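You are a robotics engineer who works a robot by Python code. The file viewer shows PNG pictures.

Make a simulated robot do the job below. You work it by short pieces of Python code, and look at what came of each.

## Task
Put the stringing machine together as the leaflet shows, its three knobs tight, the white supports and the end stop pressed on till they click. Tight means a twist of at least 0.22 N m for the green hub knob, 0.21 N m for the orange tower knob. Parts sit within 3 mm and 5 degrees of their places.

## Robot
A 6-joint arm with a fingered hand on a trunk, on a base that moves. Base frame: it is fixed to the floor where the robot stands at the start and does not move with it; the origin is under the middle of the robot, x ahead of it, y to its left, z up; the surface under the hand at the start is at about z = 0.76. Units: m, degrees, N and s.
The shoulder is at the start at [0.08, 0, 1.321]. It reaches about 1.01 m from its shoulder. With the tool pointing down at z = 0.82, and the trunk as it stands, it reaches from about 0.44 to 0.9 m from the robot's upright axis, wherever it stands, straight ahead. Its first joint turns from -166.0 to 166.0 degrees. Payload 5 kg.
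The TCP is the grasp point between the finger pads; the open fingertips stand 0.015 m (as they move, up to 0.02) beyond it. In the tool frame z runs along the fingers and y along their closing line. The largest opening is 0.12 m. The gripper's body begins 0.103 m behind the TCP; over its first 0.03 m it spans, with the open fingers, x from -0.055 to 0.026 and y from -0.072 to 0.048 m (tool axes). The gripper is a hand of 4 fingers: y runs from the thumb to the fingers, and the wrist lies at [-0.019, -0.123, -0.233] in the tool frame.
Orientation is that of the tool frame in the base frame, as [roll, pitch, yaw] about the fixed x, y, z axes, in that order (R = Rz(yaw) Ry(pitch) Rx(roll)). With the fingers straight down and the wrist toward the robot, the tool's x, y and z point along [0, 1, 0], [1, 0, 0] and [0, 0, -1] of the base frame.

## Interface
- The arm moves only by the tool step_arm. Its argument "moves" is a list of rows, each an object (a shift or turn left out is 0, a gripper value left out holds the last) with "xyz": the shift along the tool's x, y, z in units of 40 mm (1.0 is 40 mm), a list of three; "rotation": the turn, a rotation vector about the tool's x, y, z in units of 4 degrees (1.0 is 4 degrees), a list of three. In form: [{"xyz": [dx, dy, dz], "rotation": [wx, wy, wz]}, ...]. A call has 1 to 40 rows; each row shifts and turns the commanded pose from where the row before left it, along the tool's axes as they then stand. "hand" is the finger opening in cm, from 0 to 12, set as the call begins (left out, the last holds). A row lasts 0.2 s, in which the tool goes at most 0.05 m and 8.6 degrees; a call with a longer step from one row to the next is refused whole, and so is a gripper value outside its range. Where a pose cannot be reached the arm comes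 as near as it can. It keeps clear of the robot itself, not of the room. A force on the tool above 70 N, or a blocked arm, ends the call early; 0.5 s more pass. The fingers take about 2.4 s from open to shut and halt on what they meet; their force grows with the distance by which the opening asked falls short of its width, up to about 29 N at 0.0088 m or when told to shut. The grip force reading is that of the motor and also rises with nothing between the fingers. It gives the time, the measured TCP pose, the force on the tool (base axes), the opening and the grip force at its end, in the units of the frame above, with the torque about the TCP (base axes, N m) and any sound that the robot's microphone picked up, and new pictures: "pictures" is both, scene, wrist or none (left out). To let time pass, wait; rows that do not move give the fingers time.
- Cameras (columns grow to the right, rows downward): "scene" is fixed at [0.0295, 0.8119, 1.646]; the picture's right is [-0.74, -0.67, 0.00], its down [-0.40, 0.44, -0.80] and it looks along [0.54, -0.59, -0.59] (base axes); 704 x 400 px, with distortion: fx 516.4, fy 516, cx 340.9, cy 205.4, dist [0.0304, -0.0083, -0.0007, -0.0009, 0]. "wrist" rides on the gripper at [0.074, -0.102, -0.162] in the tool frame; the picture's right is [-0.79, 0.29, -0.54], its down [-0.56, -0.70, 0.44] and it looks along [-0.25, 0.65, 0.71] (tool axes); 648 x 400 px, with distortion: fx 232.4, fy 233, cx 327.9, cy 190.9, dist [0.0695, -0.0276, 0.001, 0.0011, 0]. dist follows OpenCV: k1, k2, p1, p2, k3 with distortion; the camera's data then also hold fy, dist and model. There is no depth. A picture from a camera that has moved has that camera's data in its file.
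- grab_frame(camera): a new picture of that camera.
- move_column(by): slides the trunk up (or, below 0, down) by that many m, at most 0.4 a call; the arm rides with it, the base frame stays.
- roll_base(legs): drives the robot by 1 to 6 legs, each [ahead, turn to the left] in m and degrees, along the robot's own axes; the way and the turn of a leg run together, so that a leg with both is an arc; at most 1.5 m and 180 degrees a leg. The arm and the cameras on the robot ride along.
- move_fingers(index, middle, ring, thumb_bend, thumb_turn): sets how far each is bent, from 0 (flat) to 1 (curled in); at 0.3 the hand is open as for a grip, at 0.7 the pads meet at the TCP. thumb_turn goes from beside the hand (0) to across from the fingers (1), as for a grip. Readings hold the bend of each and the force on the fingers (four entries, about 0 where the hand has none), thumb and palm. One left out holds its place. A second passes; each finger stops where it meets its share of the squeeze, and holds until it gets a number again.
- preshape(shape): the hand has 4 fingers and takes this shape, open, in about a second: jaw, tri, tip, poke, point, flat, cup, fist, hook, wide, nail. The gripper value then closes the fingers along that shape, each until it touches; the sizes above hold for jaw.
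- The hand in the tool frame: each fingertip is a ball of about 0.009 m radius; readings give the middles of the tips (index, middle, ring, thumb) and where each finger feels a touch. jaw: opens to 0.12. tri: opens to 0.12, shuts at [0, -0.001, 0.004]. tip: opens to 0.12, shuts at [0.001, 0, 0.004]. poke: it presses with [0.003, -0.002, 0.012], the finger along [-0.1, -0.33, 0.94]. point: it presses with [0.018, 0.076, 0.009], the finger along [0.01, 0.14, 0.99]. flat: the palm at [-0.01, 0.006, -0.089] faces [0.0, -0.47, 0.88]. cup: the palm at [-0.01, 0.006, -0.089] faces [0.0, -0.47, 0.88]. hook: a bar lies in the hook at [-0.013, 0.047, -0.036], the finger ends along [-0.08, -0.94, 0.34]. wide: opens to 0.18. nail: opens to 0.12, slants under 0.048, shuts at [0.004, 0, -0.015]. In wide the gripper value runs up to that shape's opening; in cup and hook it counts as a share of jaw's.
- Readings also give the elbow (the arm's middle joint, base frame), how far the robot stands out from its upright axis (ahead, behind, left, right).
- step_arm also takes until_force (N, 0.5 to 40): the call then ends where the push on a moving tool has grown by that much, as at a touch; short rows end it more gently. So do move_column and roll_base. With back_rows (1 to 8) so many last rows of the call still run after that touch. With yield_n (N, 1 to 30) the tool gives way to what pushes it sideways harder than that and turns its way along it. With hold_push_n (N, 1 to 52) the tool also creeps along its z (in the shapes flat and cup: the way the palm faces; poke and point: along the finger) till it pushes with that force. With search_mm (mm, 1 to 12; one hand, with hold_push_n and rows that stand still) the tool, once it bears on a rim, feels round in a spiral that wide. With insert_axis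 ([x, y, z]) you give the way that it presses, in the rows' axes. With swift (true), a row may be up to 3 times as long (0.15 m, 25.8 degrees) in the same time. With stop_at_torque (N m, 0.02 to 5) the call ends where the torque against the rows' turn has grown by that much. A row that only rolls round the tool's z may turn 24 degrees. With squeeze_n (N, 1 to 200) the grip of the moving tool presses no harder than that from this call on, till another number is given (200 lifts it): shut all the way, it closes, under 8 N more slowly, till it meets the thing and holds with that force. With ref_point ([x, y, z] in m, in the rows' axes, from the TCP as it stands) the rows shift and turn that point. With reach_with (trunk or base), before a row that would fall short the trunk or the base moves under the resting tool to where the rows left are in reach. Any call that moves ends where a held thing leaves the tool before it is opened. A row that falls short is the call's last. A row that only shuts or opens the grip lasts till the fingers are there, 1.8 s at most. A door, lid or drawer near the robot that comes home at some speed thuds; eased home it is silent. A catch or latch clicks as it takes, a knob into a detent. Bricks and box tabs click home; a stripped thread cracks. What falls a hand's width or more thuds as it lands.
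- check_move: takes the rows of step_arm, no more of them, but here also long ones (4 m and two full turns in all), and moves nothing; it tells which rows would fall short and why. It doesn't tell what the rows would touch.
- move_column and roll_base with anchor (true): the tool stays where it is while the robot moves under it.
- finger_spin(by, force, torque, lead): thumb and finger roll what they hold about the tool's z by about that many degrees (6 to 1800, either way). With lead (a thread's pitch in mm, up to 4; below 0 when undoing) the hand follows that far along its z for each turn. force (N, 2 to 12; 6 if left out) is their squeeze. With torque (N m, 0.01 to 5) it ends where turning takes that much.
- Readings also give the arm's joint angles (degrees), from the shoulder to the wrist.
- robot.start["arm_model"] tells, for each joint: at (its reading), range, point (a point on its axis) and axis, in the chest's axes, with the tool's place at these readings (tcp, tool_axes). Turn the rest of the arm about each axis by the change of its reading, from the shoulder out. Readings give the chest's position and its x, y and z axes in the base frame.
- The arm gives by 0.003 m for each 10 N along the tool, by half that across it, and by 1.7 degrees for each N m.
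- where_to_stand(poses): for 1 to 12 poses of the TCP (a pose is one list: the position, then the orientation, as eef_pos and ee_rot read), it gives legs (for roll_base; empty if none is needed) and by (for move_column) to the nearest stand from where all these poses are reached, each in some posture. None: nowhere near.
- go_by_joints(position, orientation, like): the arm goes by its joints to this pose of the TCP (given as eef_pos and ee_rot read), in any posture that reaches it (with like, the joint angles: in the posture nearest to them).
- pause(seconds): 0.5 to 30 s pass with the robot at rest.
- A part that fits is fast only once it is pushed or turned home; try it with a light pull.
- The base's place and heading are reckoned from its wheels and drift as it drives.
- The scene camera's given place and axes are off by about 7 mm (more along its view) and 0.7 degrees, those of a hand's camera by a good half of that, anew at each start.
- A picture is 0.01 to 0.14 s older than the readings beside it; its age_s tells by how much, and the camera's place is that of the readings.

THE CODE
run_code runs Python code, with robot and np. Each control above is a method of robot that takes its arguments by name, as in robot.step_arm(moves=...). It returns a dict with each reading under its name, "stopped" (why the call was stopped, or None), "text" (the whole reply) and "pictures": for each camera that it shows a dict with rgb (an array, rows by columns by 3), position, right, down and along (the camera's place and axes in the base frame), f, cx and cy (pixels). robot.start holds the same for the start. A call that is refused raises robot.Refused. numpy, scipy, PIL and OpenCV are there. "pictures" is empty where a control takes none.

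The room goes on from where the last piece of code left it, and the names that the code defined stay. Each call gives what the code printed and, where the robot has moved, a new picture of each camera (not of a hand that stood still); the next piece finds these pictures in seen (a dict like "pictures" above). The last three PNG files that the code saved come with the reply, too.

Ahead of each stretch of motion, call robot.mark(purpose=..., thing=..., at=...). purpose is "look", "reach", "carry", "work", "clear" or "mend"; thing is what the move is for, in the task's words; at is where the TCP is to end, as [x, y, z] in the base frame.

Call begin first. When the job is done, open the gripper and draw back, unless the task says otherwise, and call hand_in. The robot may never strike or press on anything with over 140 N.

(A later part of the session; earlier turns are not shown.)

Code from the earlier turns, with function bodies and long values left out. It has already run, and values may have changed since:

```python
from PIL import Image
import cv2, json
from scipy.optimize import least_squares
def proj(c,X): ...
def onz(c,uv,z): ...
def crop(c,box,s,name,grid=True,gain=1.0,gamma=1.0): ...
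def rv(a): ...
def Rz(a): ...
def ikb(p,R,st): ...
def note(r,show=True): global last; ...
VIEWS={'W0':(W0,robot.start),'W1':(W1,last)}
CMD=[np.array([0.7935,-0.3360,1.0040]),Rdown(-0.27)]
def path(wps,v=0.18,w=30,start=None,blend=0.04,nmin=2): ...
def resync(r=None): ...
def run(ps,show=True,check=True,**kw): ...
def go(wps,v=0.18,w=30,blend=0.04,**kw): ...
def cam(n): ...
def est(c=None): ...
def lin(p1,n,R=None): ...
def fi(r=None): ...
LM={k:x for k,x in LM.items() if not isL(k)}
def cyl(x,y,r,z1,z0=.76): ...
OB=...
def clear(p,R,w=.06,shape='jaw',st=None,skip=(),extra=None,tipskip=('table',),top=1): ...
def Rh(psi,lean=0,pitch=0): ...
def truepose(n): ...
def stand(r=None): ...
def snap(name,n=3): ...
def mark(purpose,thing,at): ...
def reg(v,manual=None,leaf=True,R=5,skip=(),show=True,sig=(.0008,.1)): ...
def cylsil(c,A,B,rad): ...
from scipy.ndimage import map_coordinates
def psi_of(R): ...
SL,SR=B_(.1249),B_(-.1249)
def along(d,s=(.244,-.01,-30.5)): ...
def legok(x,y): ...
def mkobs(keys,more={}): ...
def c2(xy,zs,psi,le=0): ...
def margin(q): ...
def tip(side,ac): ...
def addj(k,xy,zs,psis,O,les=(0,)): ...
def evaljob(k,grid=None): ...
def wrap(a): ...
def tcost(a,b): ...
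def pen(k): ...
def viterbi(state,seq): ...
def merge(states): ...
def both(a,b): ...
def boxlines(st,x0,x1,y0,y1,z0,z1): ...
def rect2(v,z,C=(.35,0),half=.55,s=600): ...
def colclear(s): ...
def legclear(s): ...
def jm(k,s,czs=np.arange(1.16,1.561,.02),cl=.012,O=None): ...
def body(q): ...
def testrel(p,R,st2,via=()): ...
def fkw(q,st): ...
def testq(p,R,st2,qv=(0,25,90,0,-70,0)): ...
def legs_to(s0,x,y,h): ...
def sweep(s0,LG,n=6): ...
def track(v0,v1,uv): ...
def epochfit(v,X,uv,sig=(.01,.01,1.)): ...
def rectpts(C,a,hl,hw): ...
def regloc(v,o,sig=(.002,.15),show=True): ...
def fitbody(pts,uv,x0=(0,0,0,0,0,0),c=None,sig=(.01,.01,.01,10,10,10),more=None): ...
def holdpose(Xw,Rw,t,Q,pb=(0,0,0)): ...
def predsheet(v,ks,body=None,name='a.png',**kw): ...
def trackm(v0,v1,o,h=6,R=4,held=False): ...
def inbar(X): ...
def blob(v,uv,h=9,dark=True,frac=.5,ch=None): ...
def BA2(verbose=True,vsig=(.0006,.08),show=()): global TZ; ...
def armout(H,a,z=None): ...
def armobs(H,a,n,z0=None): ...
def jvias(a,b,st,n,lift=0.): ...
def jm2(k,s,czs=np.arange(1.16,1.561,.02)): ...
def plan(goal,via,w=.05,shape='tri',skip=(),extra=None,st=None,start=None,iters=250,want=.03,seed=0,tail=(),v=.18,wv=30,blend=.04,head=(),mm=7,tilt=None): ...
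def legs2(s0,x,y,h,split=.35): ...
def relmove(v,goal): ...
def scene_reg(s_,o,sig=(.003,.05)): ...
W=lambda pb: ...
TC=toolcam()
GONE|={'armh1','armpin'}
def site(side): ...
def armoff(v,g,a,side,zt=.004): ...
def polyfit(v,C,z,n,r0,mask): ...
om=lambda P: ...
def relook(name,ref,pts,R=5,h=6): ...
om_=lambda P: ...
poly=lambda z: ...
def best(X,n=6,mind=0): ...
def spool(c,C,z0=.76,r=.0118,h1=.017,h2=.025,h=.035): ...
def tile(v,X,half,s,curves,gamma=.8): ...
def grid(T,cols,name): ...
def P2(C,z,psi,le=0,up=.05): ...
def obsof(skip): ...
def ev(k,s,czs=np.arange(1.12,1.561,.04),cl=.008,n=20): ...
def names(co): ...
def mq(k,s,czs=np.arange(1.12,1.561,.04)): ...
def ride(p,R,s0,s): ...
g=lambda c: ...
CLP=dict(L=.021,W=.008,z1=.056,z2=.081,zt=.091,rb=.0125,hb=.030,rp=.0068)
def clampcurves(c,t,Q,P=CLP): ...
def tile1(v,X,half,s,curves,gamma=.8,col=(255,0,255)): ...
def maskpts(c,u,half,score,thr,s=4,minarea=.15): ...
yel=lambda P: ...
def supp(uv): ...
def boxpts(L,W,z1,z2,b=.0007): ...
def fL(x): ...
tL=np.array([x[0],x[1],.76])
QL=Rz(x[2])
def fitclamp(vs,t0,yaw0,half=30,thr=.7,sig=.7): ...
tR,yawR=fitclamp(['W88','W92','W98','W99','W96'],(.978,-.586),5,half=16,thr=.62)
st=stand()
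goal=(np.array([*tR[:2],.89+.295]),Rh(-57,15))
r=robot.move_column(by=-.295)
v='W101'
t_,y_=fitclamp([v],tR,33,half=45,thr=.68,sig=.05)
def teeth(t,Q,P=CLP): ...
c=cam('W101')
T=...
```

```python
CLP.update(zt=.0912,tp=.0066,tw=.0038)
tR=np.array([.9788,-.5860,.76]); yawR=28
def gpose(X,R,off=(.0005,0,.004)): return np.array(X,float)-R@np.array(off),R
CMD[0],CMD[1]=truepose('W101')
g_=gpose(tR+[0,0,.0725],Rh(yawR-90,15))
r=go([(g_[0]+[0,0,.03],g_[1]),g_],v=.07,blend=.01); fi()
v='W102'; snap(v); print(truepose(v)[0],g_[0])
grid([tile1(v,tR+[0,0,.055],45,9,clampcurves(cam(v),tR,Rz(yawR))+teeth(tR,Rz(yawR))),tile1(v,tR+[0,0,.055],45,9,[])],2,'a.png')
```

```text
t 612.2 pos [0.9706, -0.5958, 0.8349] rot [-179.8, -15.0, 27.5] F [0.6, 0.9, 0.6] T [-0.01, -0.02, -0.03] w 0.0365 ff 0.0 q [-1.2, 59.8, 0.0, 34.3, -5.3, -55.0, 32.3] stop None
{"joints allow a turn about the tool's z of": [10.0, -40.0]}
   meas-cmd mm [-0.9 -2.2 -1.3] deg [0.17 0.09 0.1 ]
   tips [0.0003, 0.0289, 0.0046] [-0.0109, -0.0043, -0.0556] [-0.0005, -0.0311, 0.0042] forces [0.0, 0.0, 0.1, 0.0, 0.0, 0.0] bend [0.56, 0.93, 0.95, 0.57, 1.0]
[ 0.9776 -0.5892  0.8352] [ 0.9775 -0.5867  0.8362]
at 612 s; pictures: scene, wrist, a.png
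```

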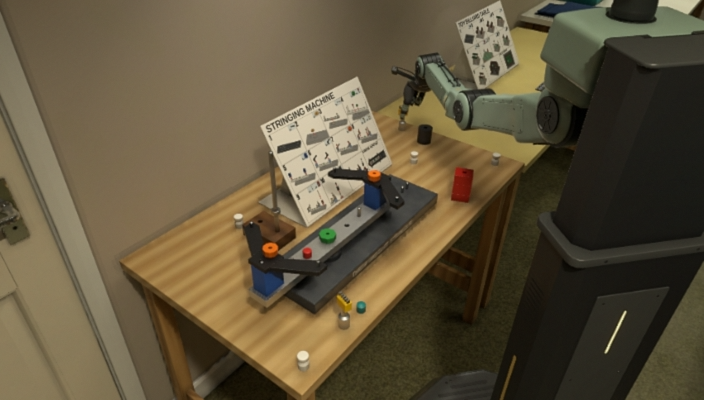

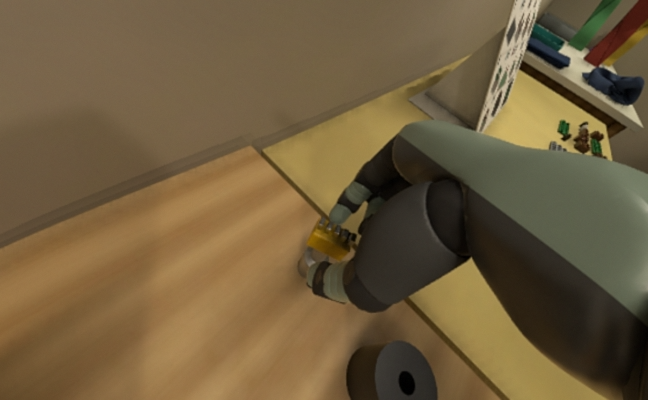

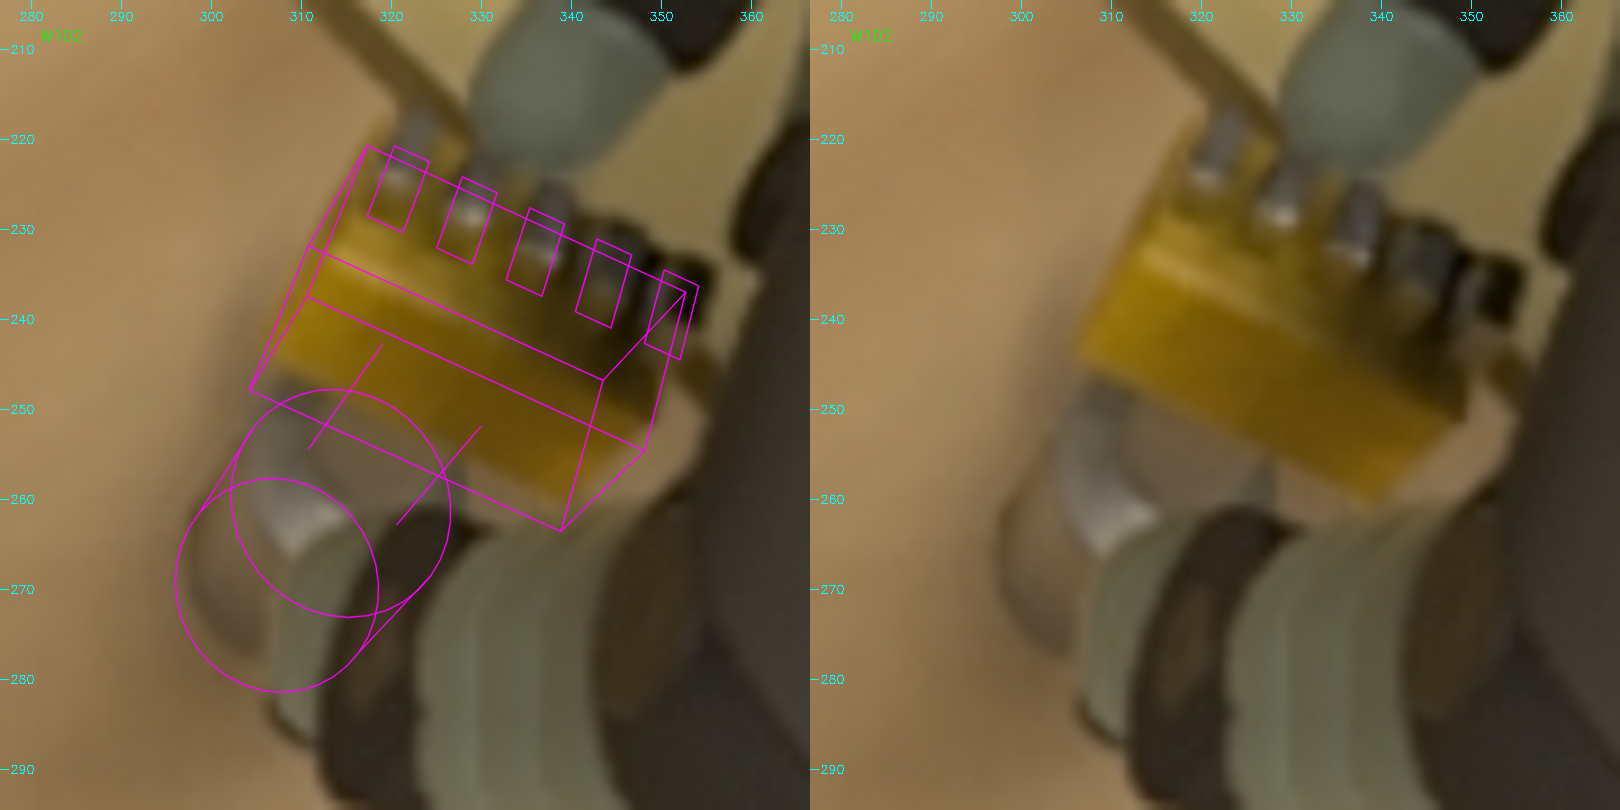

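```python
L_,W_,z1,z2,zt,tp=[CLP[k] for k in('L','W','z1','z2','zt','tp')]
# body frame: x along the head toward the hand's +x, y toward the thumb (z up)
CP={'bFL':[L_,W_,z1],'bFR':[-L_,W_,z1],'tFR':[-L_,W_,z2],'tFL':[L_,W_,z2],'t0':[2*tp,0,zt],'t1':[tp,0,zt],'t2':[0,0,zt],'t3':[-tp,0,zt],'t4':[-2*tp,0,zt],'base':[0,0,0]}
def fitup(v,obs,t0,yaw0,sz=.001):
    c=cam(v); P=np.array([CP[k] for k in obs]); uv=np.array(list(obs.values()),float)
    f=lambda x:np.r_[((proj(c,P@Rz(x[3]).T+x[:3])-uv)/.5).ravel(),(x[2]-t0[2])/sz]
    s=least_squares(f,np.r_[t0,yaw0],x_scale=[.001]*3+[1]); print(s.x.round(4),(s.fun[:-1]*.5).round(1)); return s.x[:3],s.x[3]
t_,y_=fitup('W102',{'bFL':(305.8,244.3),'bFR':(340.3,260.6),'tFR':(350,251),'t0':(322,221.3),'t1':(330,225),'t2':(338,229),'base':(309,266.5)},tR,28)
p,R=truepose('W102'); print('head centre in tool',R.T@(t_+[0,0,.0715]-p), psi_of(R))
```

```text
[ 0.98   -0.5888  0.761  27.3844] [ 0.1 -0.1 -0.1 -0.4 -0.5  0.   0.6  0.5  0.2  0.3 -0.3 -0.1 -0.2 -0.2]
head centre in tool [0.0015 0.0008 0.0032] -61.89048089283888
at 612 s; pictures: none, as the robot has not moved
```

```python
CMD[0],CMD[1]=truepose('W102')
p1=CMD[0]+CMD[1]@np.array([.0007,.0014,0])
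r=run(lin(p1,2)+[(p1,CMD[1].copy())]*6,hand=0,squeeze_n=20); fi()
snap('W103')
mark('carry','yellow clamp',[SL[0],SL[1],.918])
r=robot.move_column(by=.26); note(r); resync(); fi()
v='W104'; snap(v)
Image.fromarray(np.hstack([crop(cam(vv),(280,205,370,295),9,None,gamma=.7) for vv in ('W103','W104')])).save('a.png')
```

```text
t 615.0 pos [0.9733, -0.5962, 0.8351] rot [-179.8, -15.0, 27.5] F [0.3, 0.0, 0.4] T [0.0, 0.01, 0.0] w 0.0117 ff 19.8 q [-1.3, 60.7, 0.0, 32.4, -5.4, -54.0, 32.5] stop None
{'mean force': [-0.14, -0.15, 0.03], 'touch': [[0.0022, 0.0085, 0.0054], None, None, [-0.0012, -0.01, 0.0028]], "joints allow a turn about the tool's z of": [10.0, -30.0]}
   meas-cmd mm [ 0.4  0.8 -0.3] deg [ 0.19  0.07 -0.01]
   tips [0.0018, 0.0148, 0.0054] [-0.0107, -0.0034, -0.0689] [-0.0014, -0.0164, 0.0025] forces [19.1, 0.0, 0.1, 0.0, 19.3, 0.1] bend [0.65, 1.0, 1.0, 0.66, 1.0]
t 618.7 pos [0.9732, -0.5963, 1.0939] rot [-179.7, -15.0, 27.5] F [-0.3, 0.3, -1.4] T [0.01, 0.05, 0.03] w 0.0117 ff 19.9 q [-1.2, 60.6, 0.0, 32.8, -5.3, -54.3, 32.5] stop None
   tips [0.0018, 0.0148, 0.0054] [-0.0107, -0.0034, -0.0689] [-0.0002, -0.0155, 0.0025] forces [18.8, 0.1, 0.1, 0.1, 18.8, 0.0] bend [0.65, 1.0, 1.0, 0.66, 1.0]
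at 619 s; pictures: scene, wrist, a.png
```

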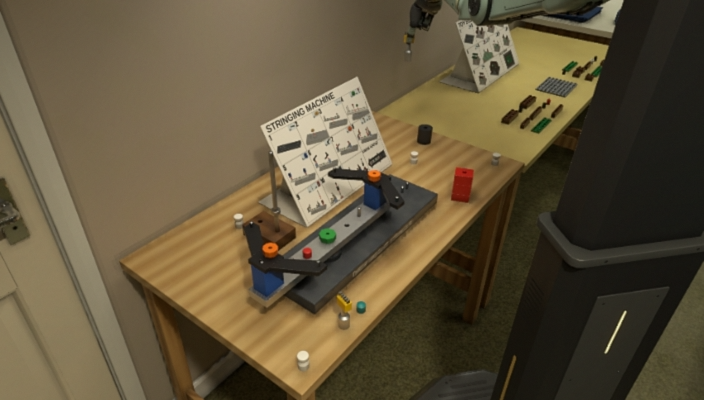

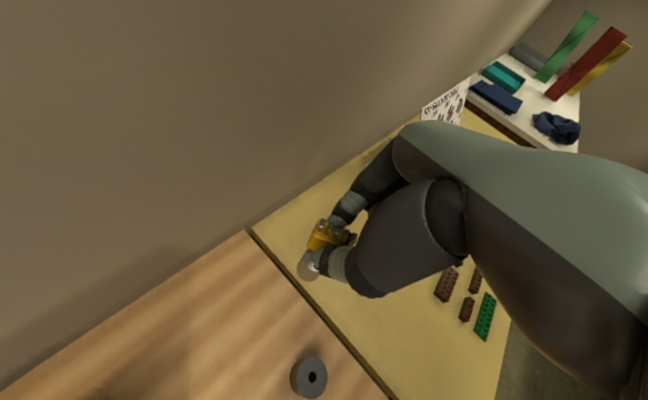

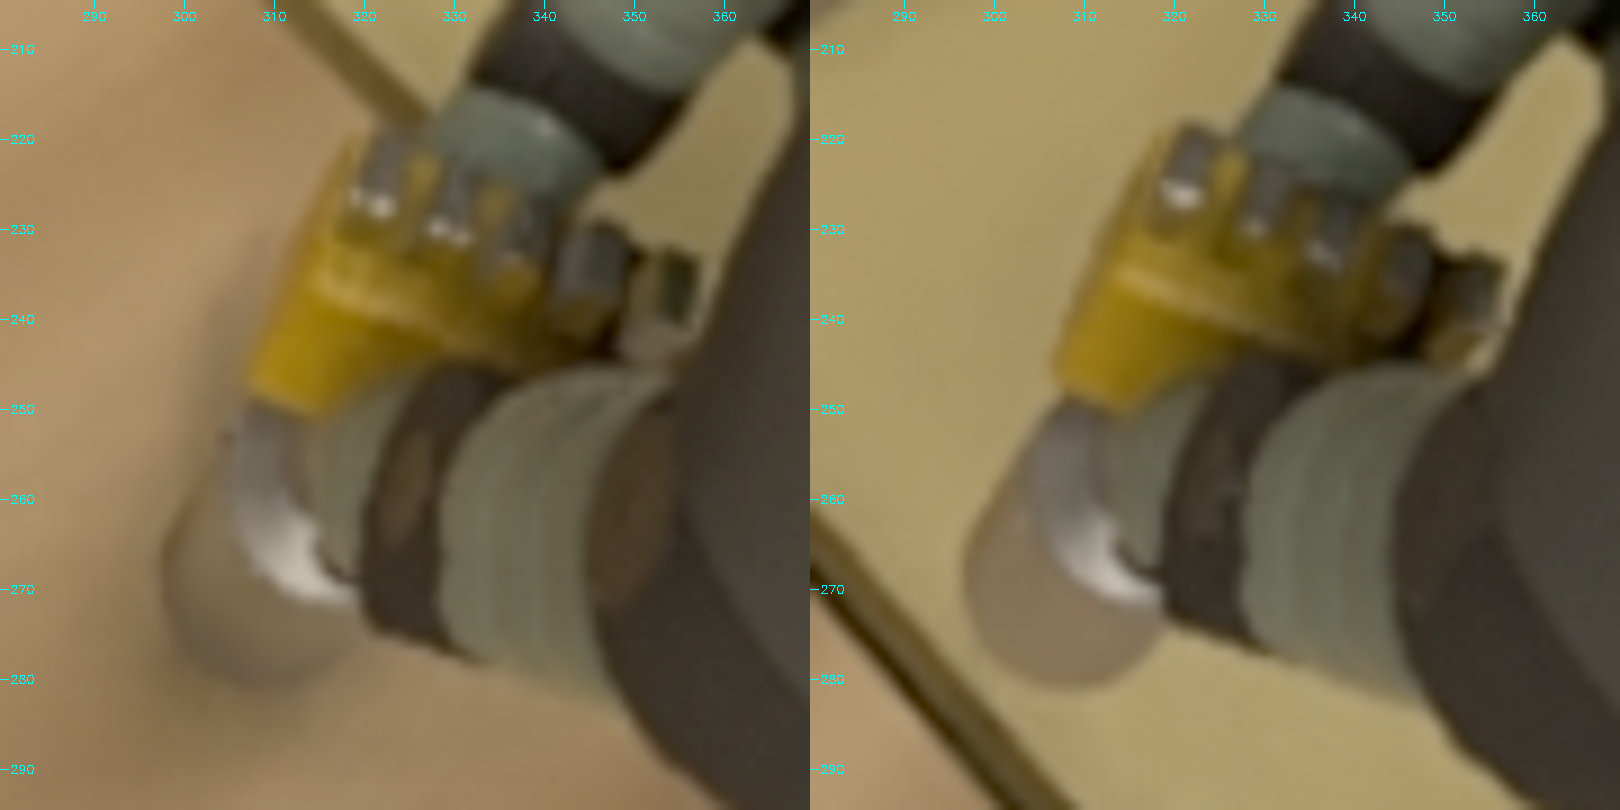

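```python
def edgepts(c,curve,side,R=2.5,n=None):
    "snap the projected curve's points to the strongest colour edge along their normals"
    uv=proj(c,curve); tg=np.gradient(uv,axis=0); nr=np.c_[tg[:,1],-tg[:,0]]; nr/=np.linalg.norm(nr,axis=1)[:,None]; ss=np.arange(-R,R+.01,.1); im=c['rgb'].astype(float); out=[]
    for u,n_ in zip(uv,nr):
        q=u+ss[:,None]*n_; P=np.array([map_coordinates(im[...,k],[q[:,1],q[:,0]],order=3,prefilter=True) for k in range(3)]).T if False else np.stack([cv2.remap(c['rgb'][...,k].astype(np.float32),q[None,:,0].astype(np.float32),q[None,:,1].astype(np.float32),cv2.INTER_CUBIC)[0] for k in range(3)],1)
        g_=np.linalg.norm(P[10:]-P[:-10],axis=1); i=g_.argmax(); out.append(q[i+5])
    return np.array(out)
def withrgb(v): c=dict(TC); c['rgb']=VIEWS[v][0]['rgb']; return c
def fitheld(v,obs,t0,Q0,arcang=None,yc=-.0007,rb=None):
    c=withrgb(v); P=np.array([CP[k] for k in obs]); uv=np.array(list(obs.values()),float); x=np.zeros(6); rb=rb or CLP['rb']; E=None
    pose_=lambda x:(t0+x[:3]+Q0@[0,0,.0715]-rv(np.radians(x[3:]))@Q0@[0,0,.0715],rv(np.radians(x[3:]))@Q0)
    ring=lambda a:np.c_[rb*np.cos(np.radians(a)),rb*np.sin(np.radians(a)),0*a+.0003]
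    for it in range(3):
        def f(x):
            t,Q=pose_(x); out=[((proj(c,P@Q.T+t)-uv)/.5).ravel(),[((t+Q@[0,0,.0715])[1]-yc)/.0005],x[:3]/.002,x[3:]/5]
            if E is not None:
                U=proj(c,ring(np.arange(0,360,1.))@Q.T+t); out.append((supp2(U,E[1])-(E[0]*E[1]).sum(1))/.5)
            return np.concatenate(out)
        s=least_squares(f,x,x_scale=[.001]*3+[1]*3,loss='soft_l1'); x=s.x; t,Q=pose_(x)
        if arcang is not None:
            cv_=ring(np.array(arcang,float))@Q.T+t; e=edgepts(c,cv_,1); U=proj(c,cv_); tg=np.gradient(U,axis=0); nr=np.c_[tg[:,1],-tg[:,0]]; nr/=np.linalg.norm(nr,axis=1)[:,None]
            nr*=np.sign(((U-proj(c,t))*nr).sum(1))[:,None]; E=(e,nr)
    sd=np.sqrt(np.diag(np.linalg.inv(s.jac.T@s.jac))); print('shift',(x[:3]*1e3).round(1),'rot',x[3:].round(1),'sd',(sd[:3]*1e3).round(1),sd[3:].round(1),'res',(proj(c,P@Q.T+t)-uv).round(1).tolist()); return t,Q
def supp2(U,N): return (U@N.T).max(0)
p,R=truepose('W102'); Q0=R.T@Rz(y_); t0=R.T@(t_-p)-np.array([.0007,.0014,0])
obsC={'t0':(322,222.3),'t1':(330.3,225.8),'t2':(338,229.5),'t3':(346,233.3),'t4':(353.5,236.3),'bFL':(306,247.5),'tFL':(313,234)}
tC,QC=fitheld('W104',obsC,t0,Q0,arcang=np.arange(0,150,12))
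c=withrgb('W104'); print(tC,QC.round(3))
grid([tile1(c,tC+QC@[0,0,.055],45,9,clampcurves(c,tC,QC)+teeth(tC,QC))],1,'a.png')
pe,Re=est(); Rw=Re@QC; print('clamp axis in world',Rw[:,2].round(3),'yaw',np.degrees(np.arctan2(Rw[1,0],Rw[0,0])))
```

```text
shift [-0.1 -0.2  0.5] rot [ 5.3 -0.1  1.2] sd [0.4 0.4 0.8] [0.4 0.4 1.1] res [[1.1, 0.1], [0.3, 0.1], [0.1, -0.1], [-0.4, -0.4], [-0.4, 0.1], [-0.4, -0.3], [-0.1, 0.6]]
[-0.0179 -0.0075  0.0725] [[ 0.965  0.034  0.26 ]
 [ 0.01  -0.996  0.094]
 [ 0.262 -0.088 -0.961]]
clamp axis in world [ 0.048 -0.085  0.995] yaw 27.54710240509574
at 619 s; pictures: a.png
```

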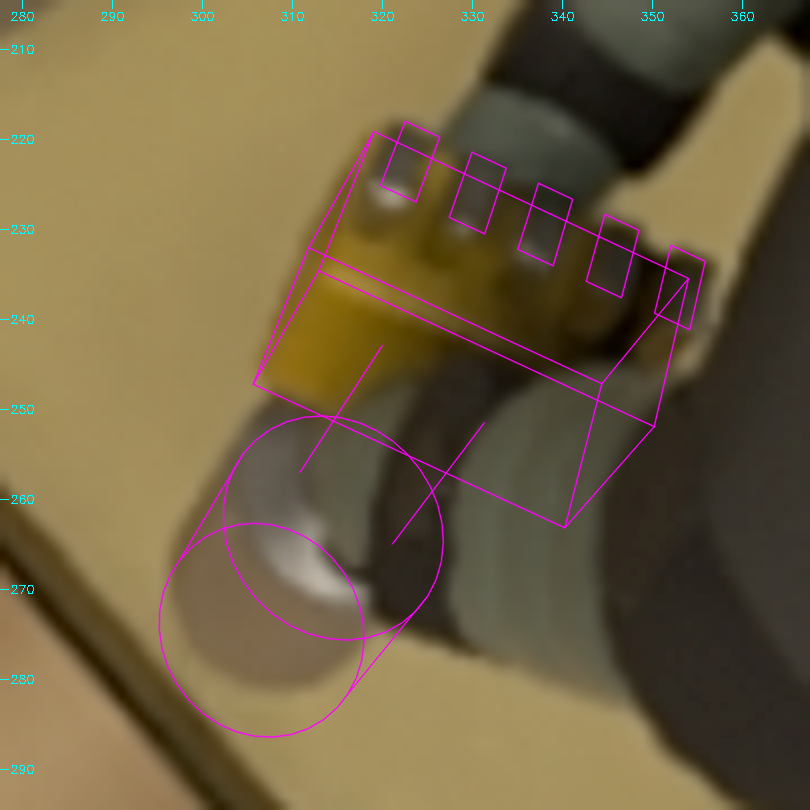

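```python
obsC['base']=(307.8,269.3)
tC,QC=fitheld('W104',obsC,t0,Q0,arcang=np.arange(20,170,12))
c=withrgb('W104'); print(tC,QC.round(3))
grid([tile1(c,tC+QC@[0,0,.055],45,9,clampcurves(c,tC,QC)+teeth(tC,QC))],1,'a.png')
pe,Re=est(); Rw=Re@QC; print('clamp axis in world',Rw[:,2].round(3),'yaw',np.degrees(np.arctan2(Rw[1,0],Rw[0,0])))
st=stand(); print(st)
XC=np.array([[*(tC+QC@[0,0,z]),r_] for z,r_ in ((.012,.017),(.035,.013),(.055,.01))])
RwC=Rz(93.2)
hov=holdpose([*SL[:2],.869+.035],RwC,tC,QC); print(hov[0],psi_of(hov[1]))
CMD[0],CMD[1]=est()
ps=plan(hov,[(np.array([.76,-.25,1.09]),Rh(-35,15))],w=.02,shape='tip',skip=('clampR','bsL'),extra=XC,tail=[(hov[0]+[0,-.02,.045],hov[1])],iters=150,v=.22,tilt=0)
```

```text
shift [ 0.7 -0.1 -0.9] rot [ 2.   0.2 -0.5] sd [0.4 0.4 0.7] [0.4 0.2 1.2] res [[0.9, 0.2], [0.2, 0.2], [0.1, -0.1], [-0.3, -0.4], [-0.2, 0.0], [-0.2, -1.5], [-0.3, 0.7], [0.1, 0.0]]
[-0.0167 -0.0029  0.0714] [[ 0.967  0.003  0.255]
 [-0.005 -0.999  0.031]
 [ 0.255 -0.032 -0.966]]
clamp axis in world [ 0.014 -0.032  0.999] yaw 28.418373225518756
(0.21018523300607125, -0.04831602264676888, -37.2870399883545, 1.4997)
[0.6795 0.2437 0.9774] 2.884961271125026
rows 24 min joint margin 14 at 23 [(0.027, 'knL', 'held', 23), (0.03, 'mL0', 'held', 23), (0.03, 'twL', 'held', 23), (0.032, 'mR2', 'held', 14)]
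via [([0.842, -0.217, 1.061], -30, 15)] len 0.91
at 619 s; pictures: a.png
```

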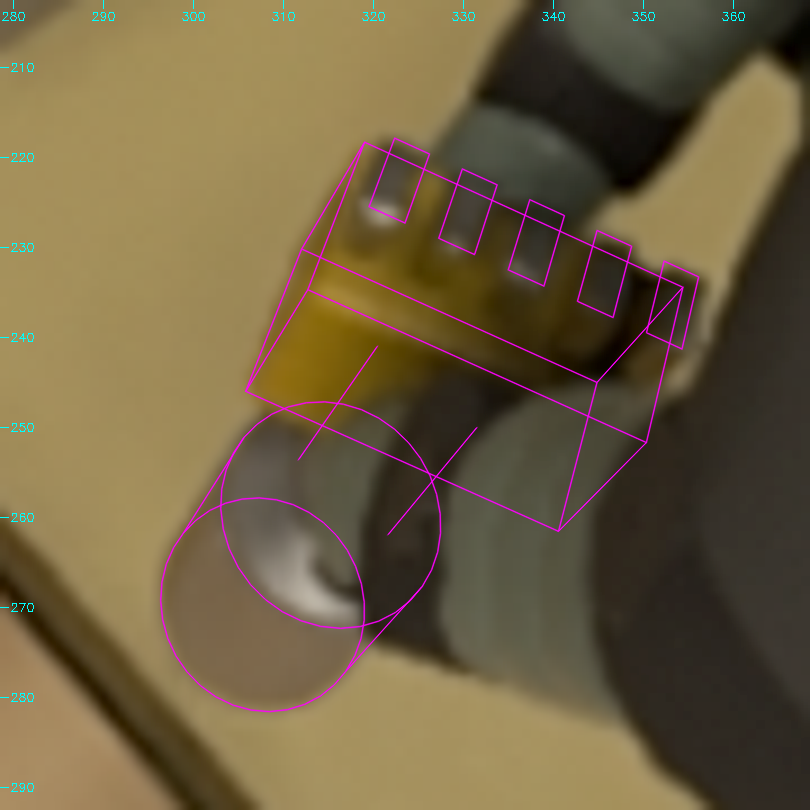

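```python
r=run(ps); fi()
v='W105'; snap(v); reg(v); c=cam(v); p,R=truepose(v); print(p)
tw,Qw=p+R@tC,R@QC; print('base',tw,SL)
grid([tile1(v,tw+[0,0,.02],55,8,clampcurves(c,tw,Qw)+teeth(tw,Qw)+cylsil(c,np.array([*SL[:2],.8418]),np.array([*SL[:2],.869]),.0052))],1,'a.png')
Image.fromarray(c['rgb']).resize((1296,800)).save('b.png')
```

```text
t 624.6 pos [0.6782, 0.2367, 0.9768] rot [178.1, -14.6, 93.1] F [0.8, -0.3, -1.3] T [0.04, 0.01, -0.01] w 0.011 ff 19.6 q [-79.8, 1.3, 0.0, 112.2, -14.5, -74.7, 42.8] stop None
{'touch': [[0.0023, 0.0095, 0.005], None, None, [0.0014, -0.009, 0.0042]], "joints allow a turn about the tool's z of": [70.0, -150.0]}
   meas-cmd mm [-3.3 -2.9 -0.6] deg [-0.19 -0.05  0.28]
   tips [0.0018, 0.0148, 0.0054] [-0.0107, -0.0034, -0.0689] [0.0008, -0.0154, 0.0035] forces [18.3, 0.1, 0.0, 0.0, 18.3, 0.0] bend [0.65, 1.0, 1.0, 0.66, 1.0]
reg W105 ['leafTL', 'baseBL'] 0 rms 0.20 corr mm [ 0.1 -0.5 -0.1] [-0.03  0.01 -0.02]
[0.6748 0.2406 0.9759]
base [0.6744 0.2422 0.9025] [0.6788 0.2457 0.    ]
at 625 s; pictures: scene, wrist, a.png, b.png
```

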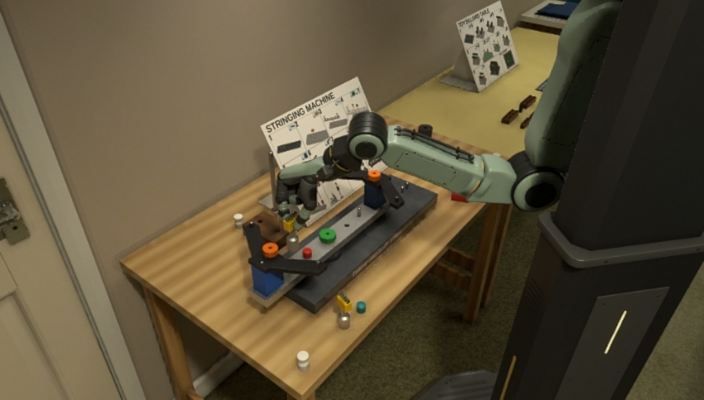

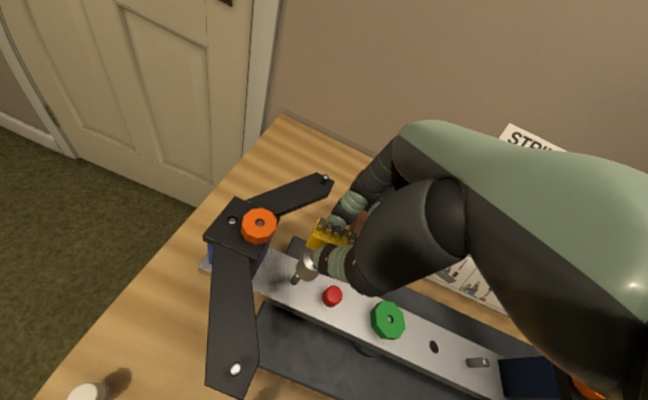

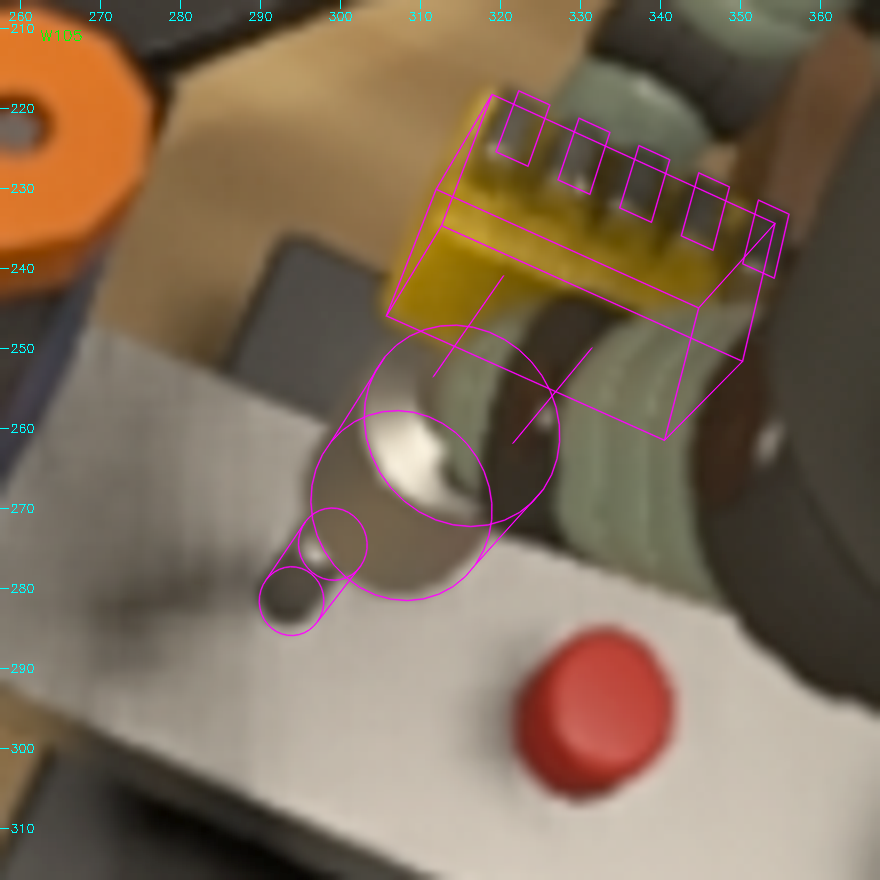

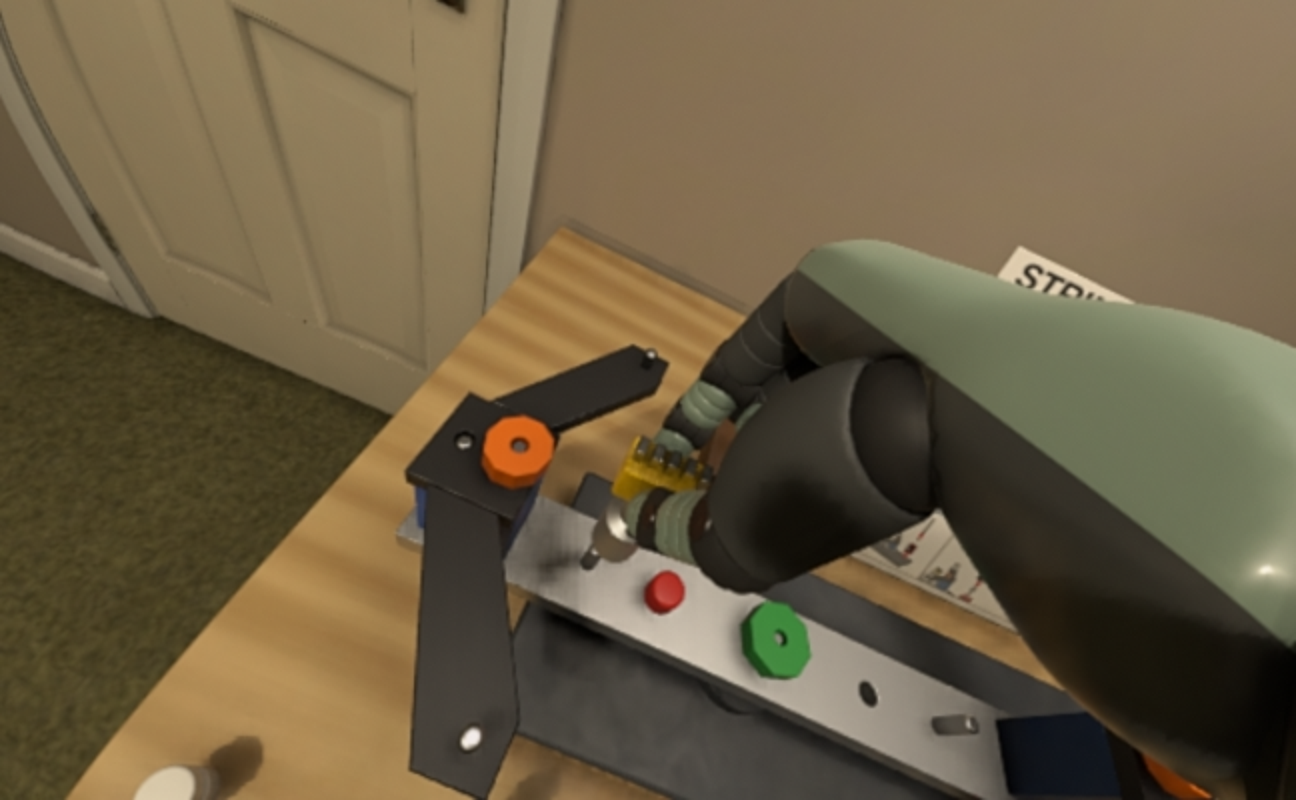

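```python
v='W105'
predsheet(v,['gTop','bHoleR','sRtop','lock','baseBL','leafTL','bcFL','sLtop'],name='b.png',cols=4)
print({k:LM[k].round(4) for k in ['gTop','bHoleR','sRtop','lock','sLtop']})
obsC={'t0':(321.3,222),'t1':(329.6,225.5),'t2':(337.3,229),'t3':(345.3,232.5),'bFL':(305,246.3),'base':(307.2,269.3)}
tC,QC=fitheld(v,obsC,tC,QC,arcang=np.r_[np.arange(20,60,10),np.arange(105,170,10)])
c=cam(v); p,R=truepose(v); tw,Qw=p+R@tC,R@QC; PS_=onz(c,np.array((293.8,280.9)),.8418); print(tw,PS_,Qw[:,2])
grid([tile1(v,tw+[0,0,.0],28,18,clampcurves(c,tw,Qw)[6:]+cylsil(c,PS_,PS_+[0,0,.027],.0046))],1,'a.png')
```

```text
{'gTop': array([0.6861, 0.1207, 0.8613]), 'bHoleR': array([0.6895, 0.0454, 0.8418]), 'sRtop': array([ 0.6927, -0.0045,  0.8689]), 'lock': array([0.9112, 0.1464, 0.8264]), 'sLtop': array([0.6779, 0.246 , 0.8696])}
shift [ 0.9 -0.1  0.1] rot [ 0.6  0.4 -1.5] sd [0.4 0.4 0.8] [0.5 0.2 1.3] res [[0.6, 0.3], [0.0, 0.1], [-0.0, -0.1], [-0.4, -0.3], [-0.1, -0.2], [-0.5, -0.3]]
[0.6741 0.2435 0.9026] [0.6795 0.2463 0.8418] [-0.0016 -0.0009  1.    ]
at 625 s; pictures: b.png, a.png
```

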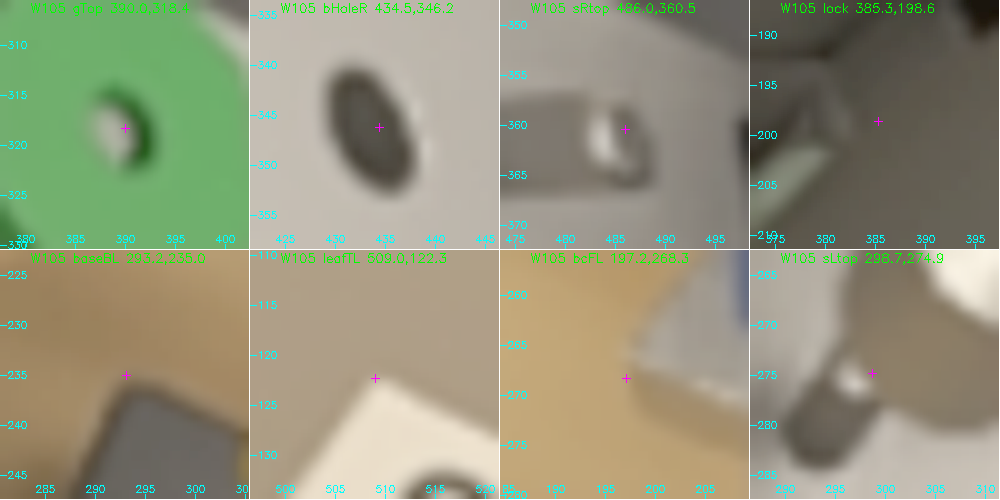

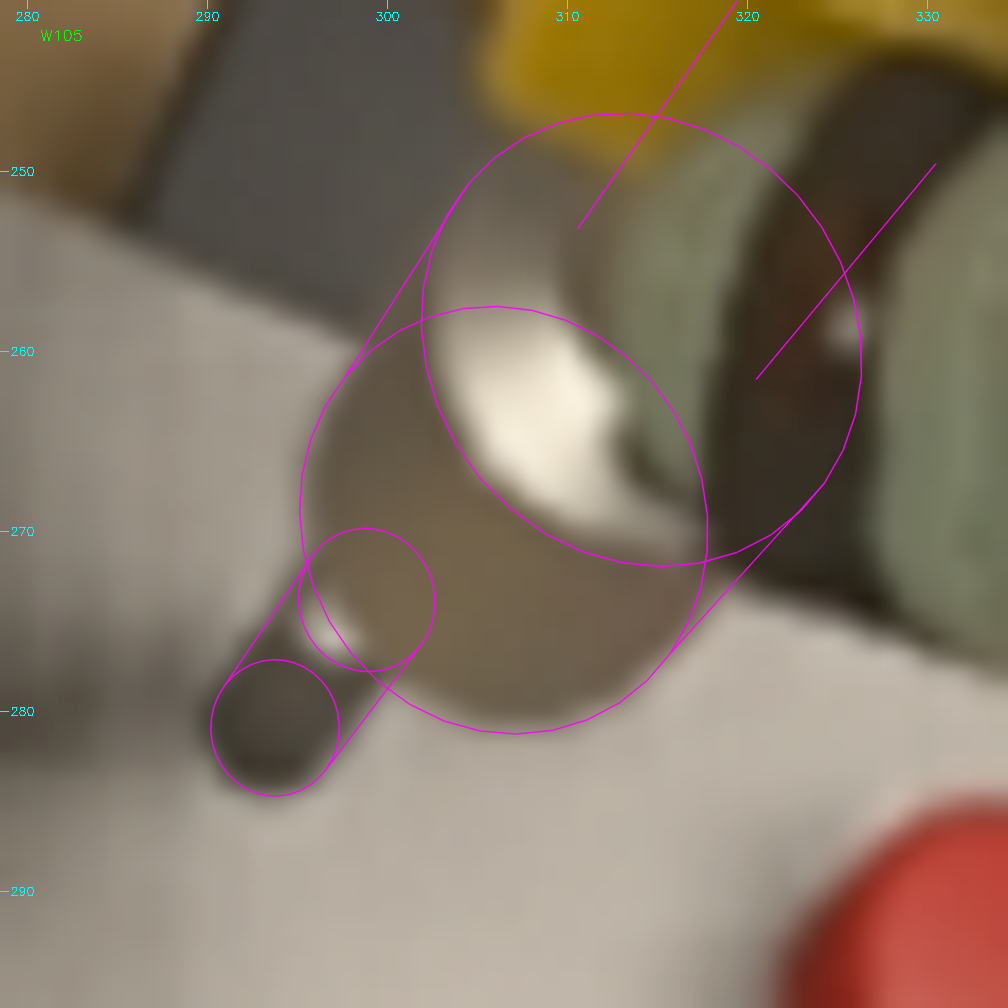

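```python
c=cam('W105')
ptsL={'_kn':((259.7,222.3),.9425),'_op':((232,220.3),.926),'_tF':((235.3,369),.935),'_tB':((325,177.3),.935),'_lock':((333,294.7),.856),'_g':((390,318.5),.8615),'_hole':((434,346.3),.8418),'_sR':((485,361.5),.869),'_bc':((198,267.5),.8418),'_pc':((293.8,236),.797)}
for k,(uv,z) in ptsL.items(): LM[k]=onz(c,np.array(uv,float),z); GONE.add(k)
CMD[0],CMD[1]=truepose('W105')
RwC=Rz(93.2)
r=go([holdpose([*PS_[:2],.887],RwC,tC,QC),holdpose([*PS_[:2],.874],RwC,tC,QC)],v=.05,blend=.01)
o106=relook('W106','W105',{k:v[0] for k,v in ptsL.items()})
v='W106'; c=cam(v); p,R=truepose(v); tw,Qw=p+R@tC,R@QC; print(tw,PS_,Qw[:,2],np.degrees(np.arctan2(Qw[1,0],Qw[0,0])))
grid([tile1(v,tw+[0,0,.03],40,12,clampcurves(c,tw,Qw)+teeth(tw,Qw)+cylsil(c,PS_,PS_+[0,0,.027],.0046))],1,'a.png')
```

```text
t 626.2 pos [0.6836, 0.239, 0.9495] rot [178.1, -14.5, 91.3] F [-0.2, -0.6, 0.2] T [0.0, 0.03, 0.0] w 0.0109 ff 19.6 q [-80.2, 1.4, 0.0, 107.4, -16.3, -70.8, 46.2] stop None
{'touch': [[0.0025, 0.0085, 0.0048], None, None, [0.001, -0.0093, 0.0042]], "joints allow a turn about the tool's z of": [70.0, -160.0]}
   meas-cmd mm [ 1.4 -0.2  2.3] deg [0.04 0.13 0.05]
regloc W106 [-1.3  0.8 -0.2] [-0.04 -0.08 -0.12] {'_kn': [0.1, 0.3], '_op': [-0.2, -0.2], '_tF': [-0.4, -0.0], '_tB': [0.4, -0.2], '_lock': [0.0, -0.1], '_g': [0.1, -0.1], '_hole': [0.1, 0.0], '_sR': [-0.2, 0.0], '_bc': [0.4, 0.2], '_pc': [0.0, 0.1]}
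[0.6801 0.247  0.8752] [0.6795 0.2463 0.8418] [-0.0007 -0.0009  1.    ] 93.31540967981961
at 626 s; pictures: scene, wrist, a.png
```

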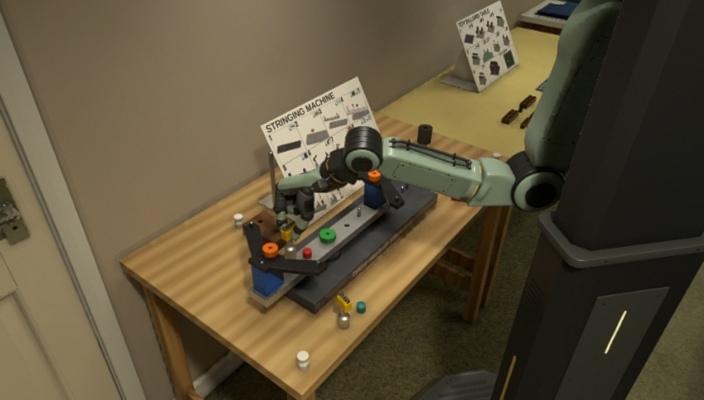

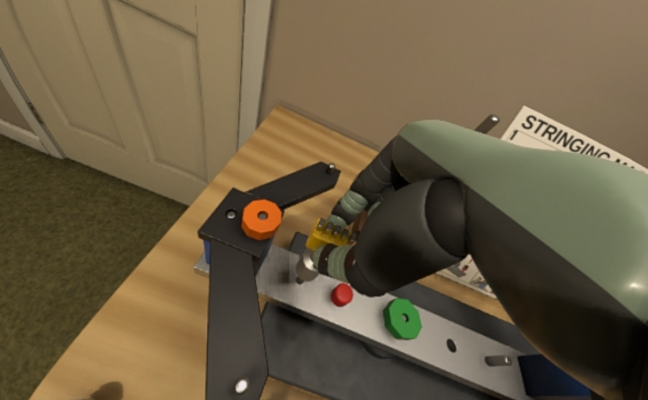

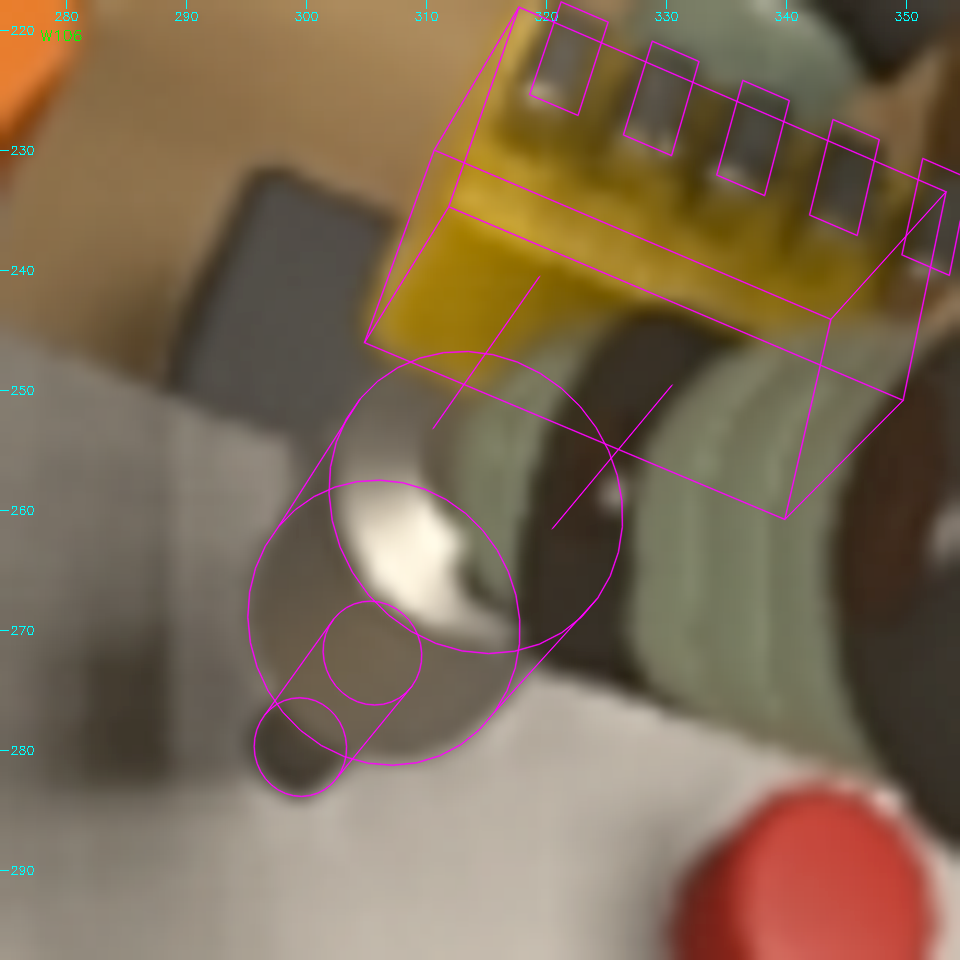

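```python
CMD[0],CMD[1]=truepose('W106')
p1,R1=holdpose([*PS_[:2],.872],RwC,tC,QC); p2,_=holdpose([*PS_[:2],.838],RwC,tC,QC)
ps=lin(p1,1,R1)+[(p1+(p2-p1)*k/10,R1) for k in range(1,11)]
r=run(ps,until_force=5); fi()
o107=relook('W107','W106',o106)
v='W107'; c=cam(v); p,R=truepose(v); tw,Qw=p+R@tC,R@QC; print(tw,PS_,Qw[:,2],np.degrees(np.arctan2(Qw[1,0],Qw[0,0])))
grid([tile1(v,tw+[0,0,.04],42,11,clampcurves(c,tw,Qw)+teeth(tw,Qw)+cylsil(c,PS_,PS_+[0,0,.027],.0046))],1,'a.png')
```

```text
t 629.0 pos [0.6823, 0.2407, 0.9181] rot [177.9, -14.6, 91.0] F [-0.9, 0.2, 1.0] T [-0.01, 0.0, -0.03] w 0.0106 ff 20.2 q [-80.5, 0.7, 0.0, 102.7, -17.3, -65.9, 48.6] stop stopped in row 11: the force on the tool changed by as much as was asked; the commanded pose now lies on the row's line, as far along as the tool got
{'touch': [[0.0018, 0.0091, 0.0041], None, None, [-0.0002, -0.0086, 0.0029]], "joints allow a turn about the tool's z of": [90.0, -180.0], 'stopped in row 11': "the force on the tool changed by as much as was asked; the commanded pose now lies on the row's line, as far along as the tool got"}
   tips [0.0025, 0.0136, 0.0057] [-0.0107, -0.0034, -0.0689] [0.0, -0.0136, 0.0029] forces [18.3, 0.0, 0.1, 0.0, 18.2, 0.0] bend [0.67, 1.0, 1.0, 0.67, 1.0]
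regloc W107 [-1.8 -1.2 -0.8] [-0.06 -0.16  0.08] {'_kn': [-0.2, 0.4], '_op': [-0.4, -0.4], '_tB': [0.6, -0.1], '_g': [0.1, -0.2], '_hole': [0.1, 0.4], '_sR': [-0.3, -0.2], '_bc': [0.3, 0.4], '_pc': [0.3, -0.2]}
[0.6792 0.2472 0.8435] [0.6795 0.2463 0.8418] [ 0.0004 -0.0008  1.    ] 92.92997238285044
at 629 s; pictures: scene, wrist, a.png
```

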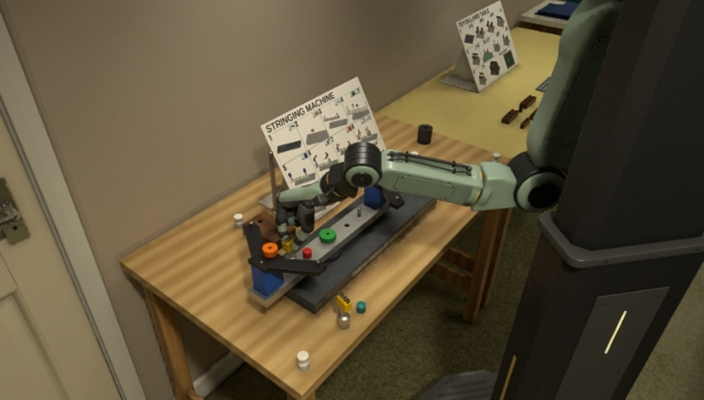

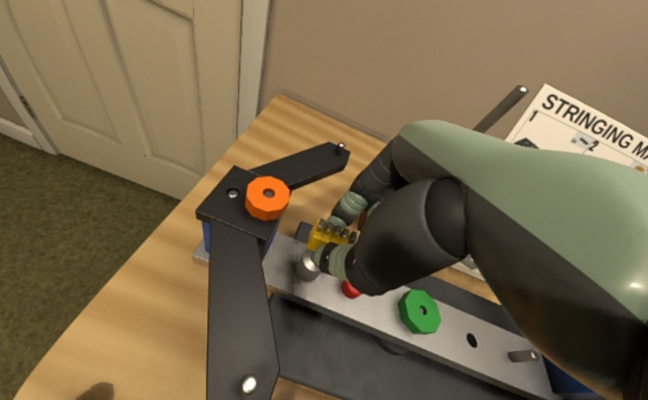

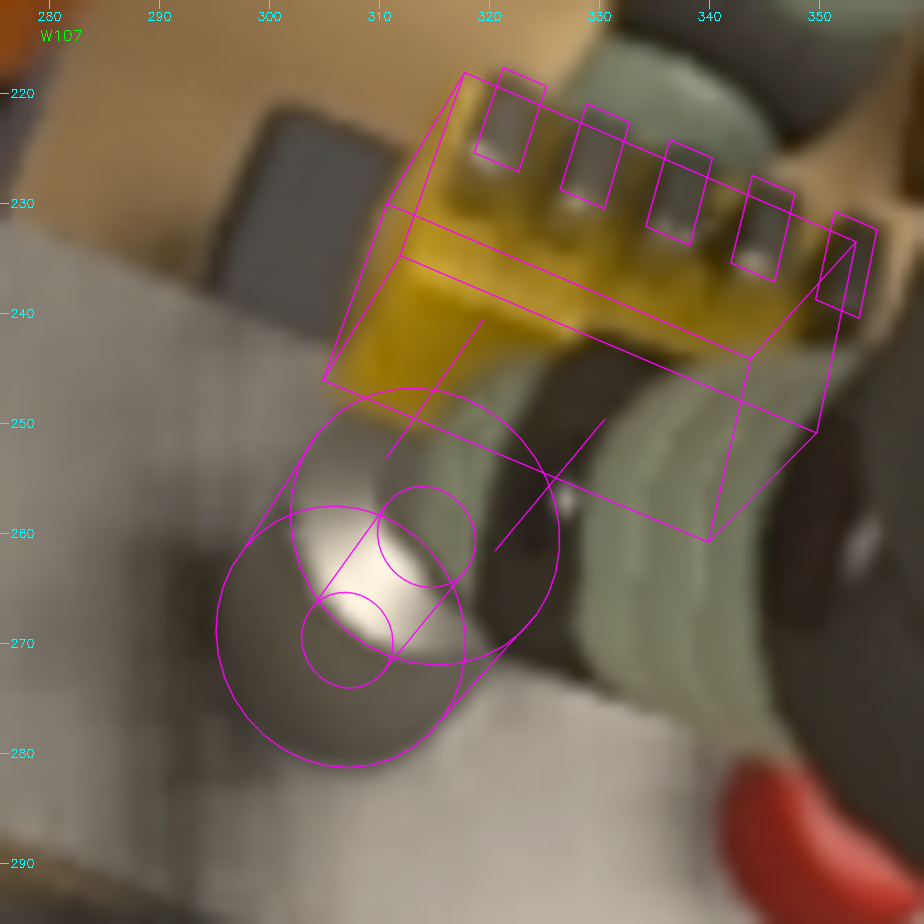

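```python
def topview(v,C,z,yaw,hx=.03,hy=.02,s=14000,gamma=.7,lines=()):
    c=cam(v) if isinstance(v,str) else v; gx,gy=np.meshgrid(np.arange(-hx,hx,1/s),np.arange(-hy,hy,1/s)); Rr=Rz(yaw)
    X=np.c_[-gx.ravel(),gy.ravel(),0*gx.ravel()]@Rr.T+[C[0],C[1],z]; uv=proj(c,X).astype(np.float32)
    im=cv2.remap(c['rgb'],uv[:,0].reshape(gx.shape),uv[:,1].reshape(gx.shape),cv2.INTER_CUBIC); im=((im/255.)**gamma*255).astype(np.uint8)
    for y in lines: Y=int((y+hy)*s); im[Y,::4]=(255,0,255)
    return im
T=[topview('W107',tw,tw[2]+CLP['z2'],93.1,lines=(-.0083,.0083)),topview('W107',tw,tw[2]+CLP['zt'],93.1,lines=(-.0038,.0038)),topview('W102',t_,t_[2]+CLP['z2'],27.4,lines=(-.0083,.0083)),topview('W102',t_,t_[2]+CLP['zt'],27.4,lines=(-.0038,.0038))]
grid(T,2,'a.png')
Image.fromarray(topview('W107',(.683,.17),.8418,93.1,hx=.2,hy=.04,s=4000,lines=(-.0245,.0245))).save('b.png')
```

```text
at 629 s; pictures: a.png, b.png
```

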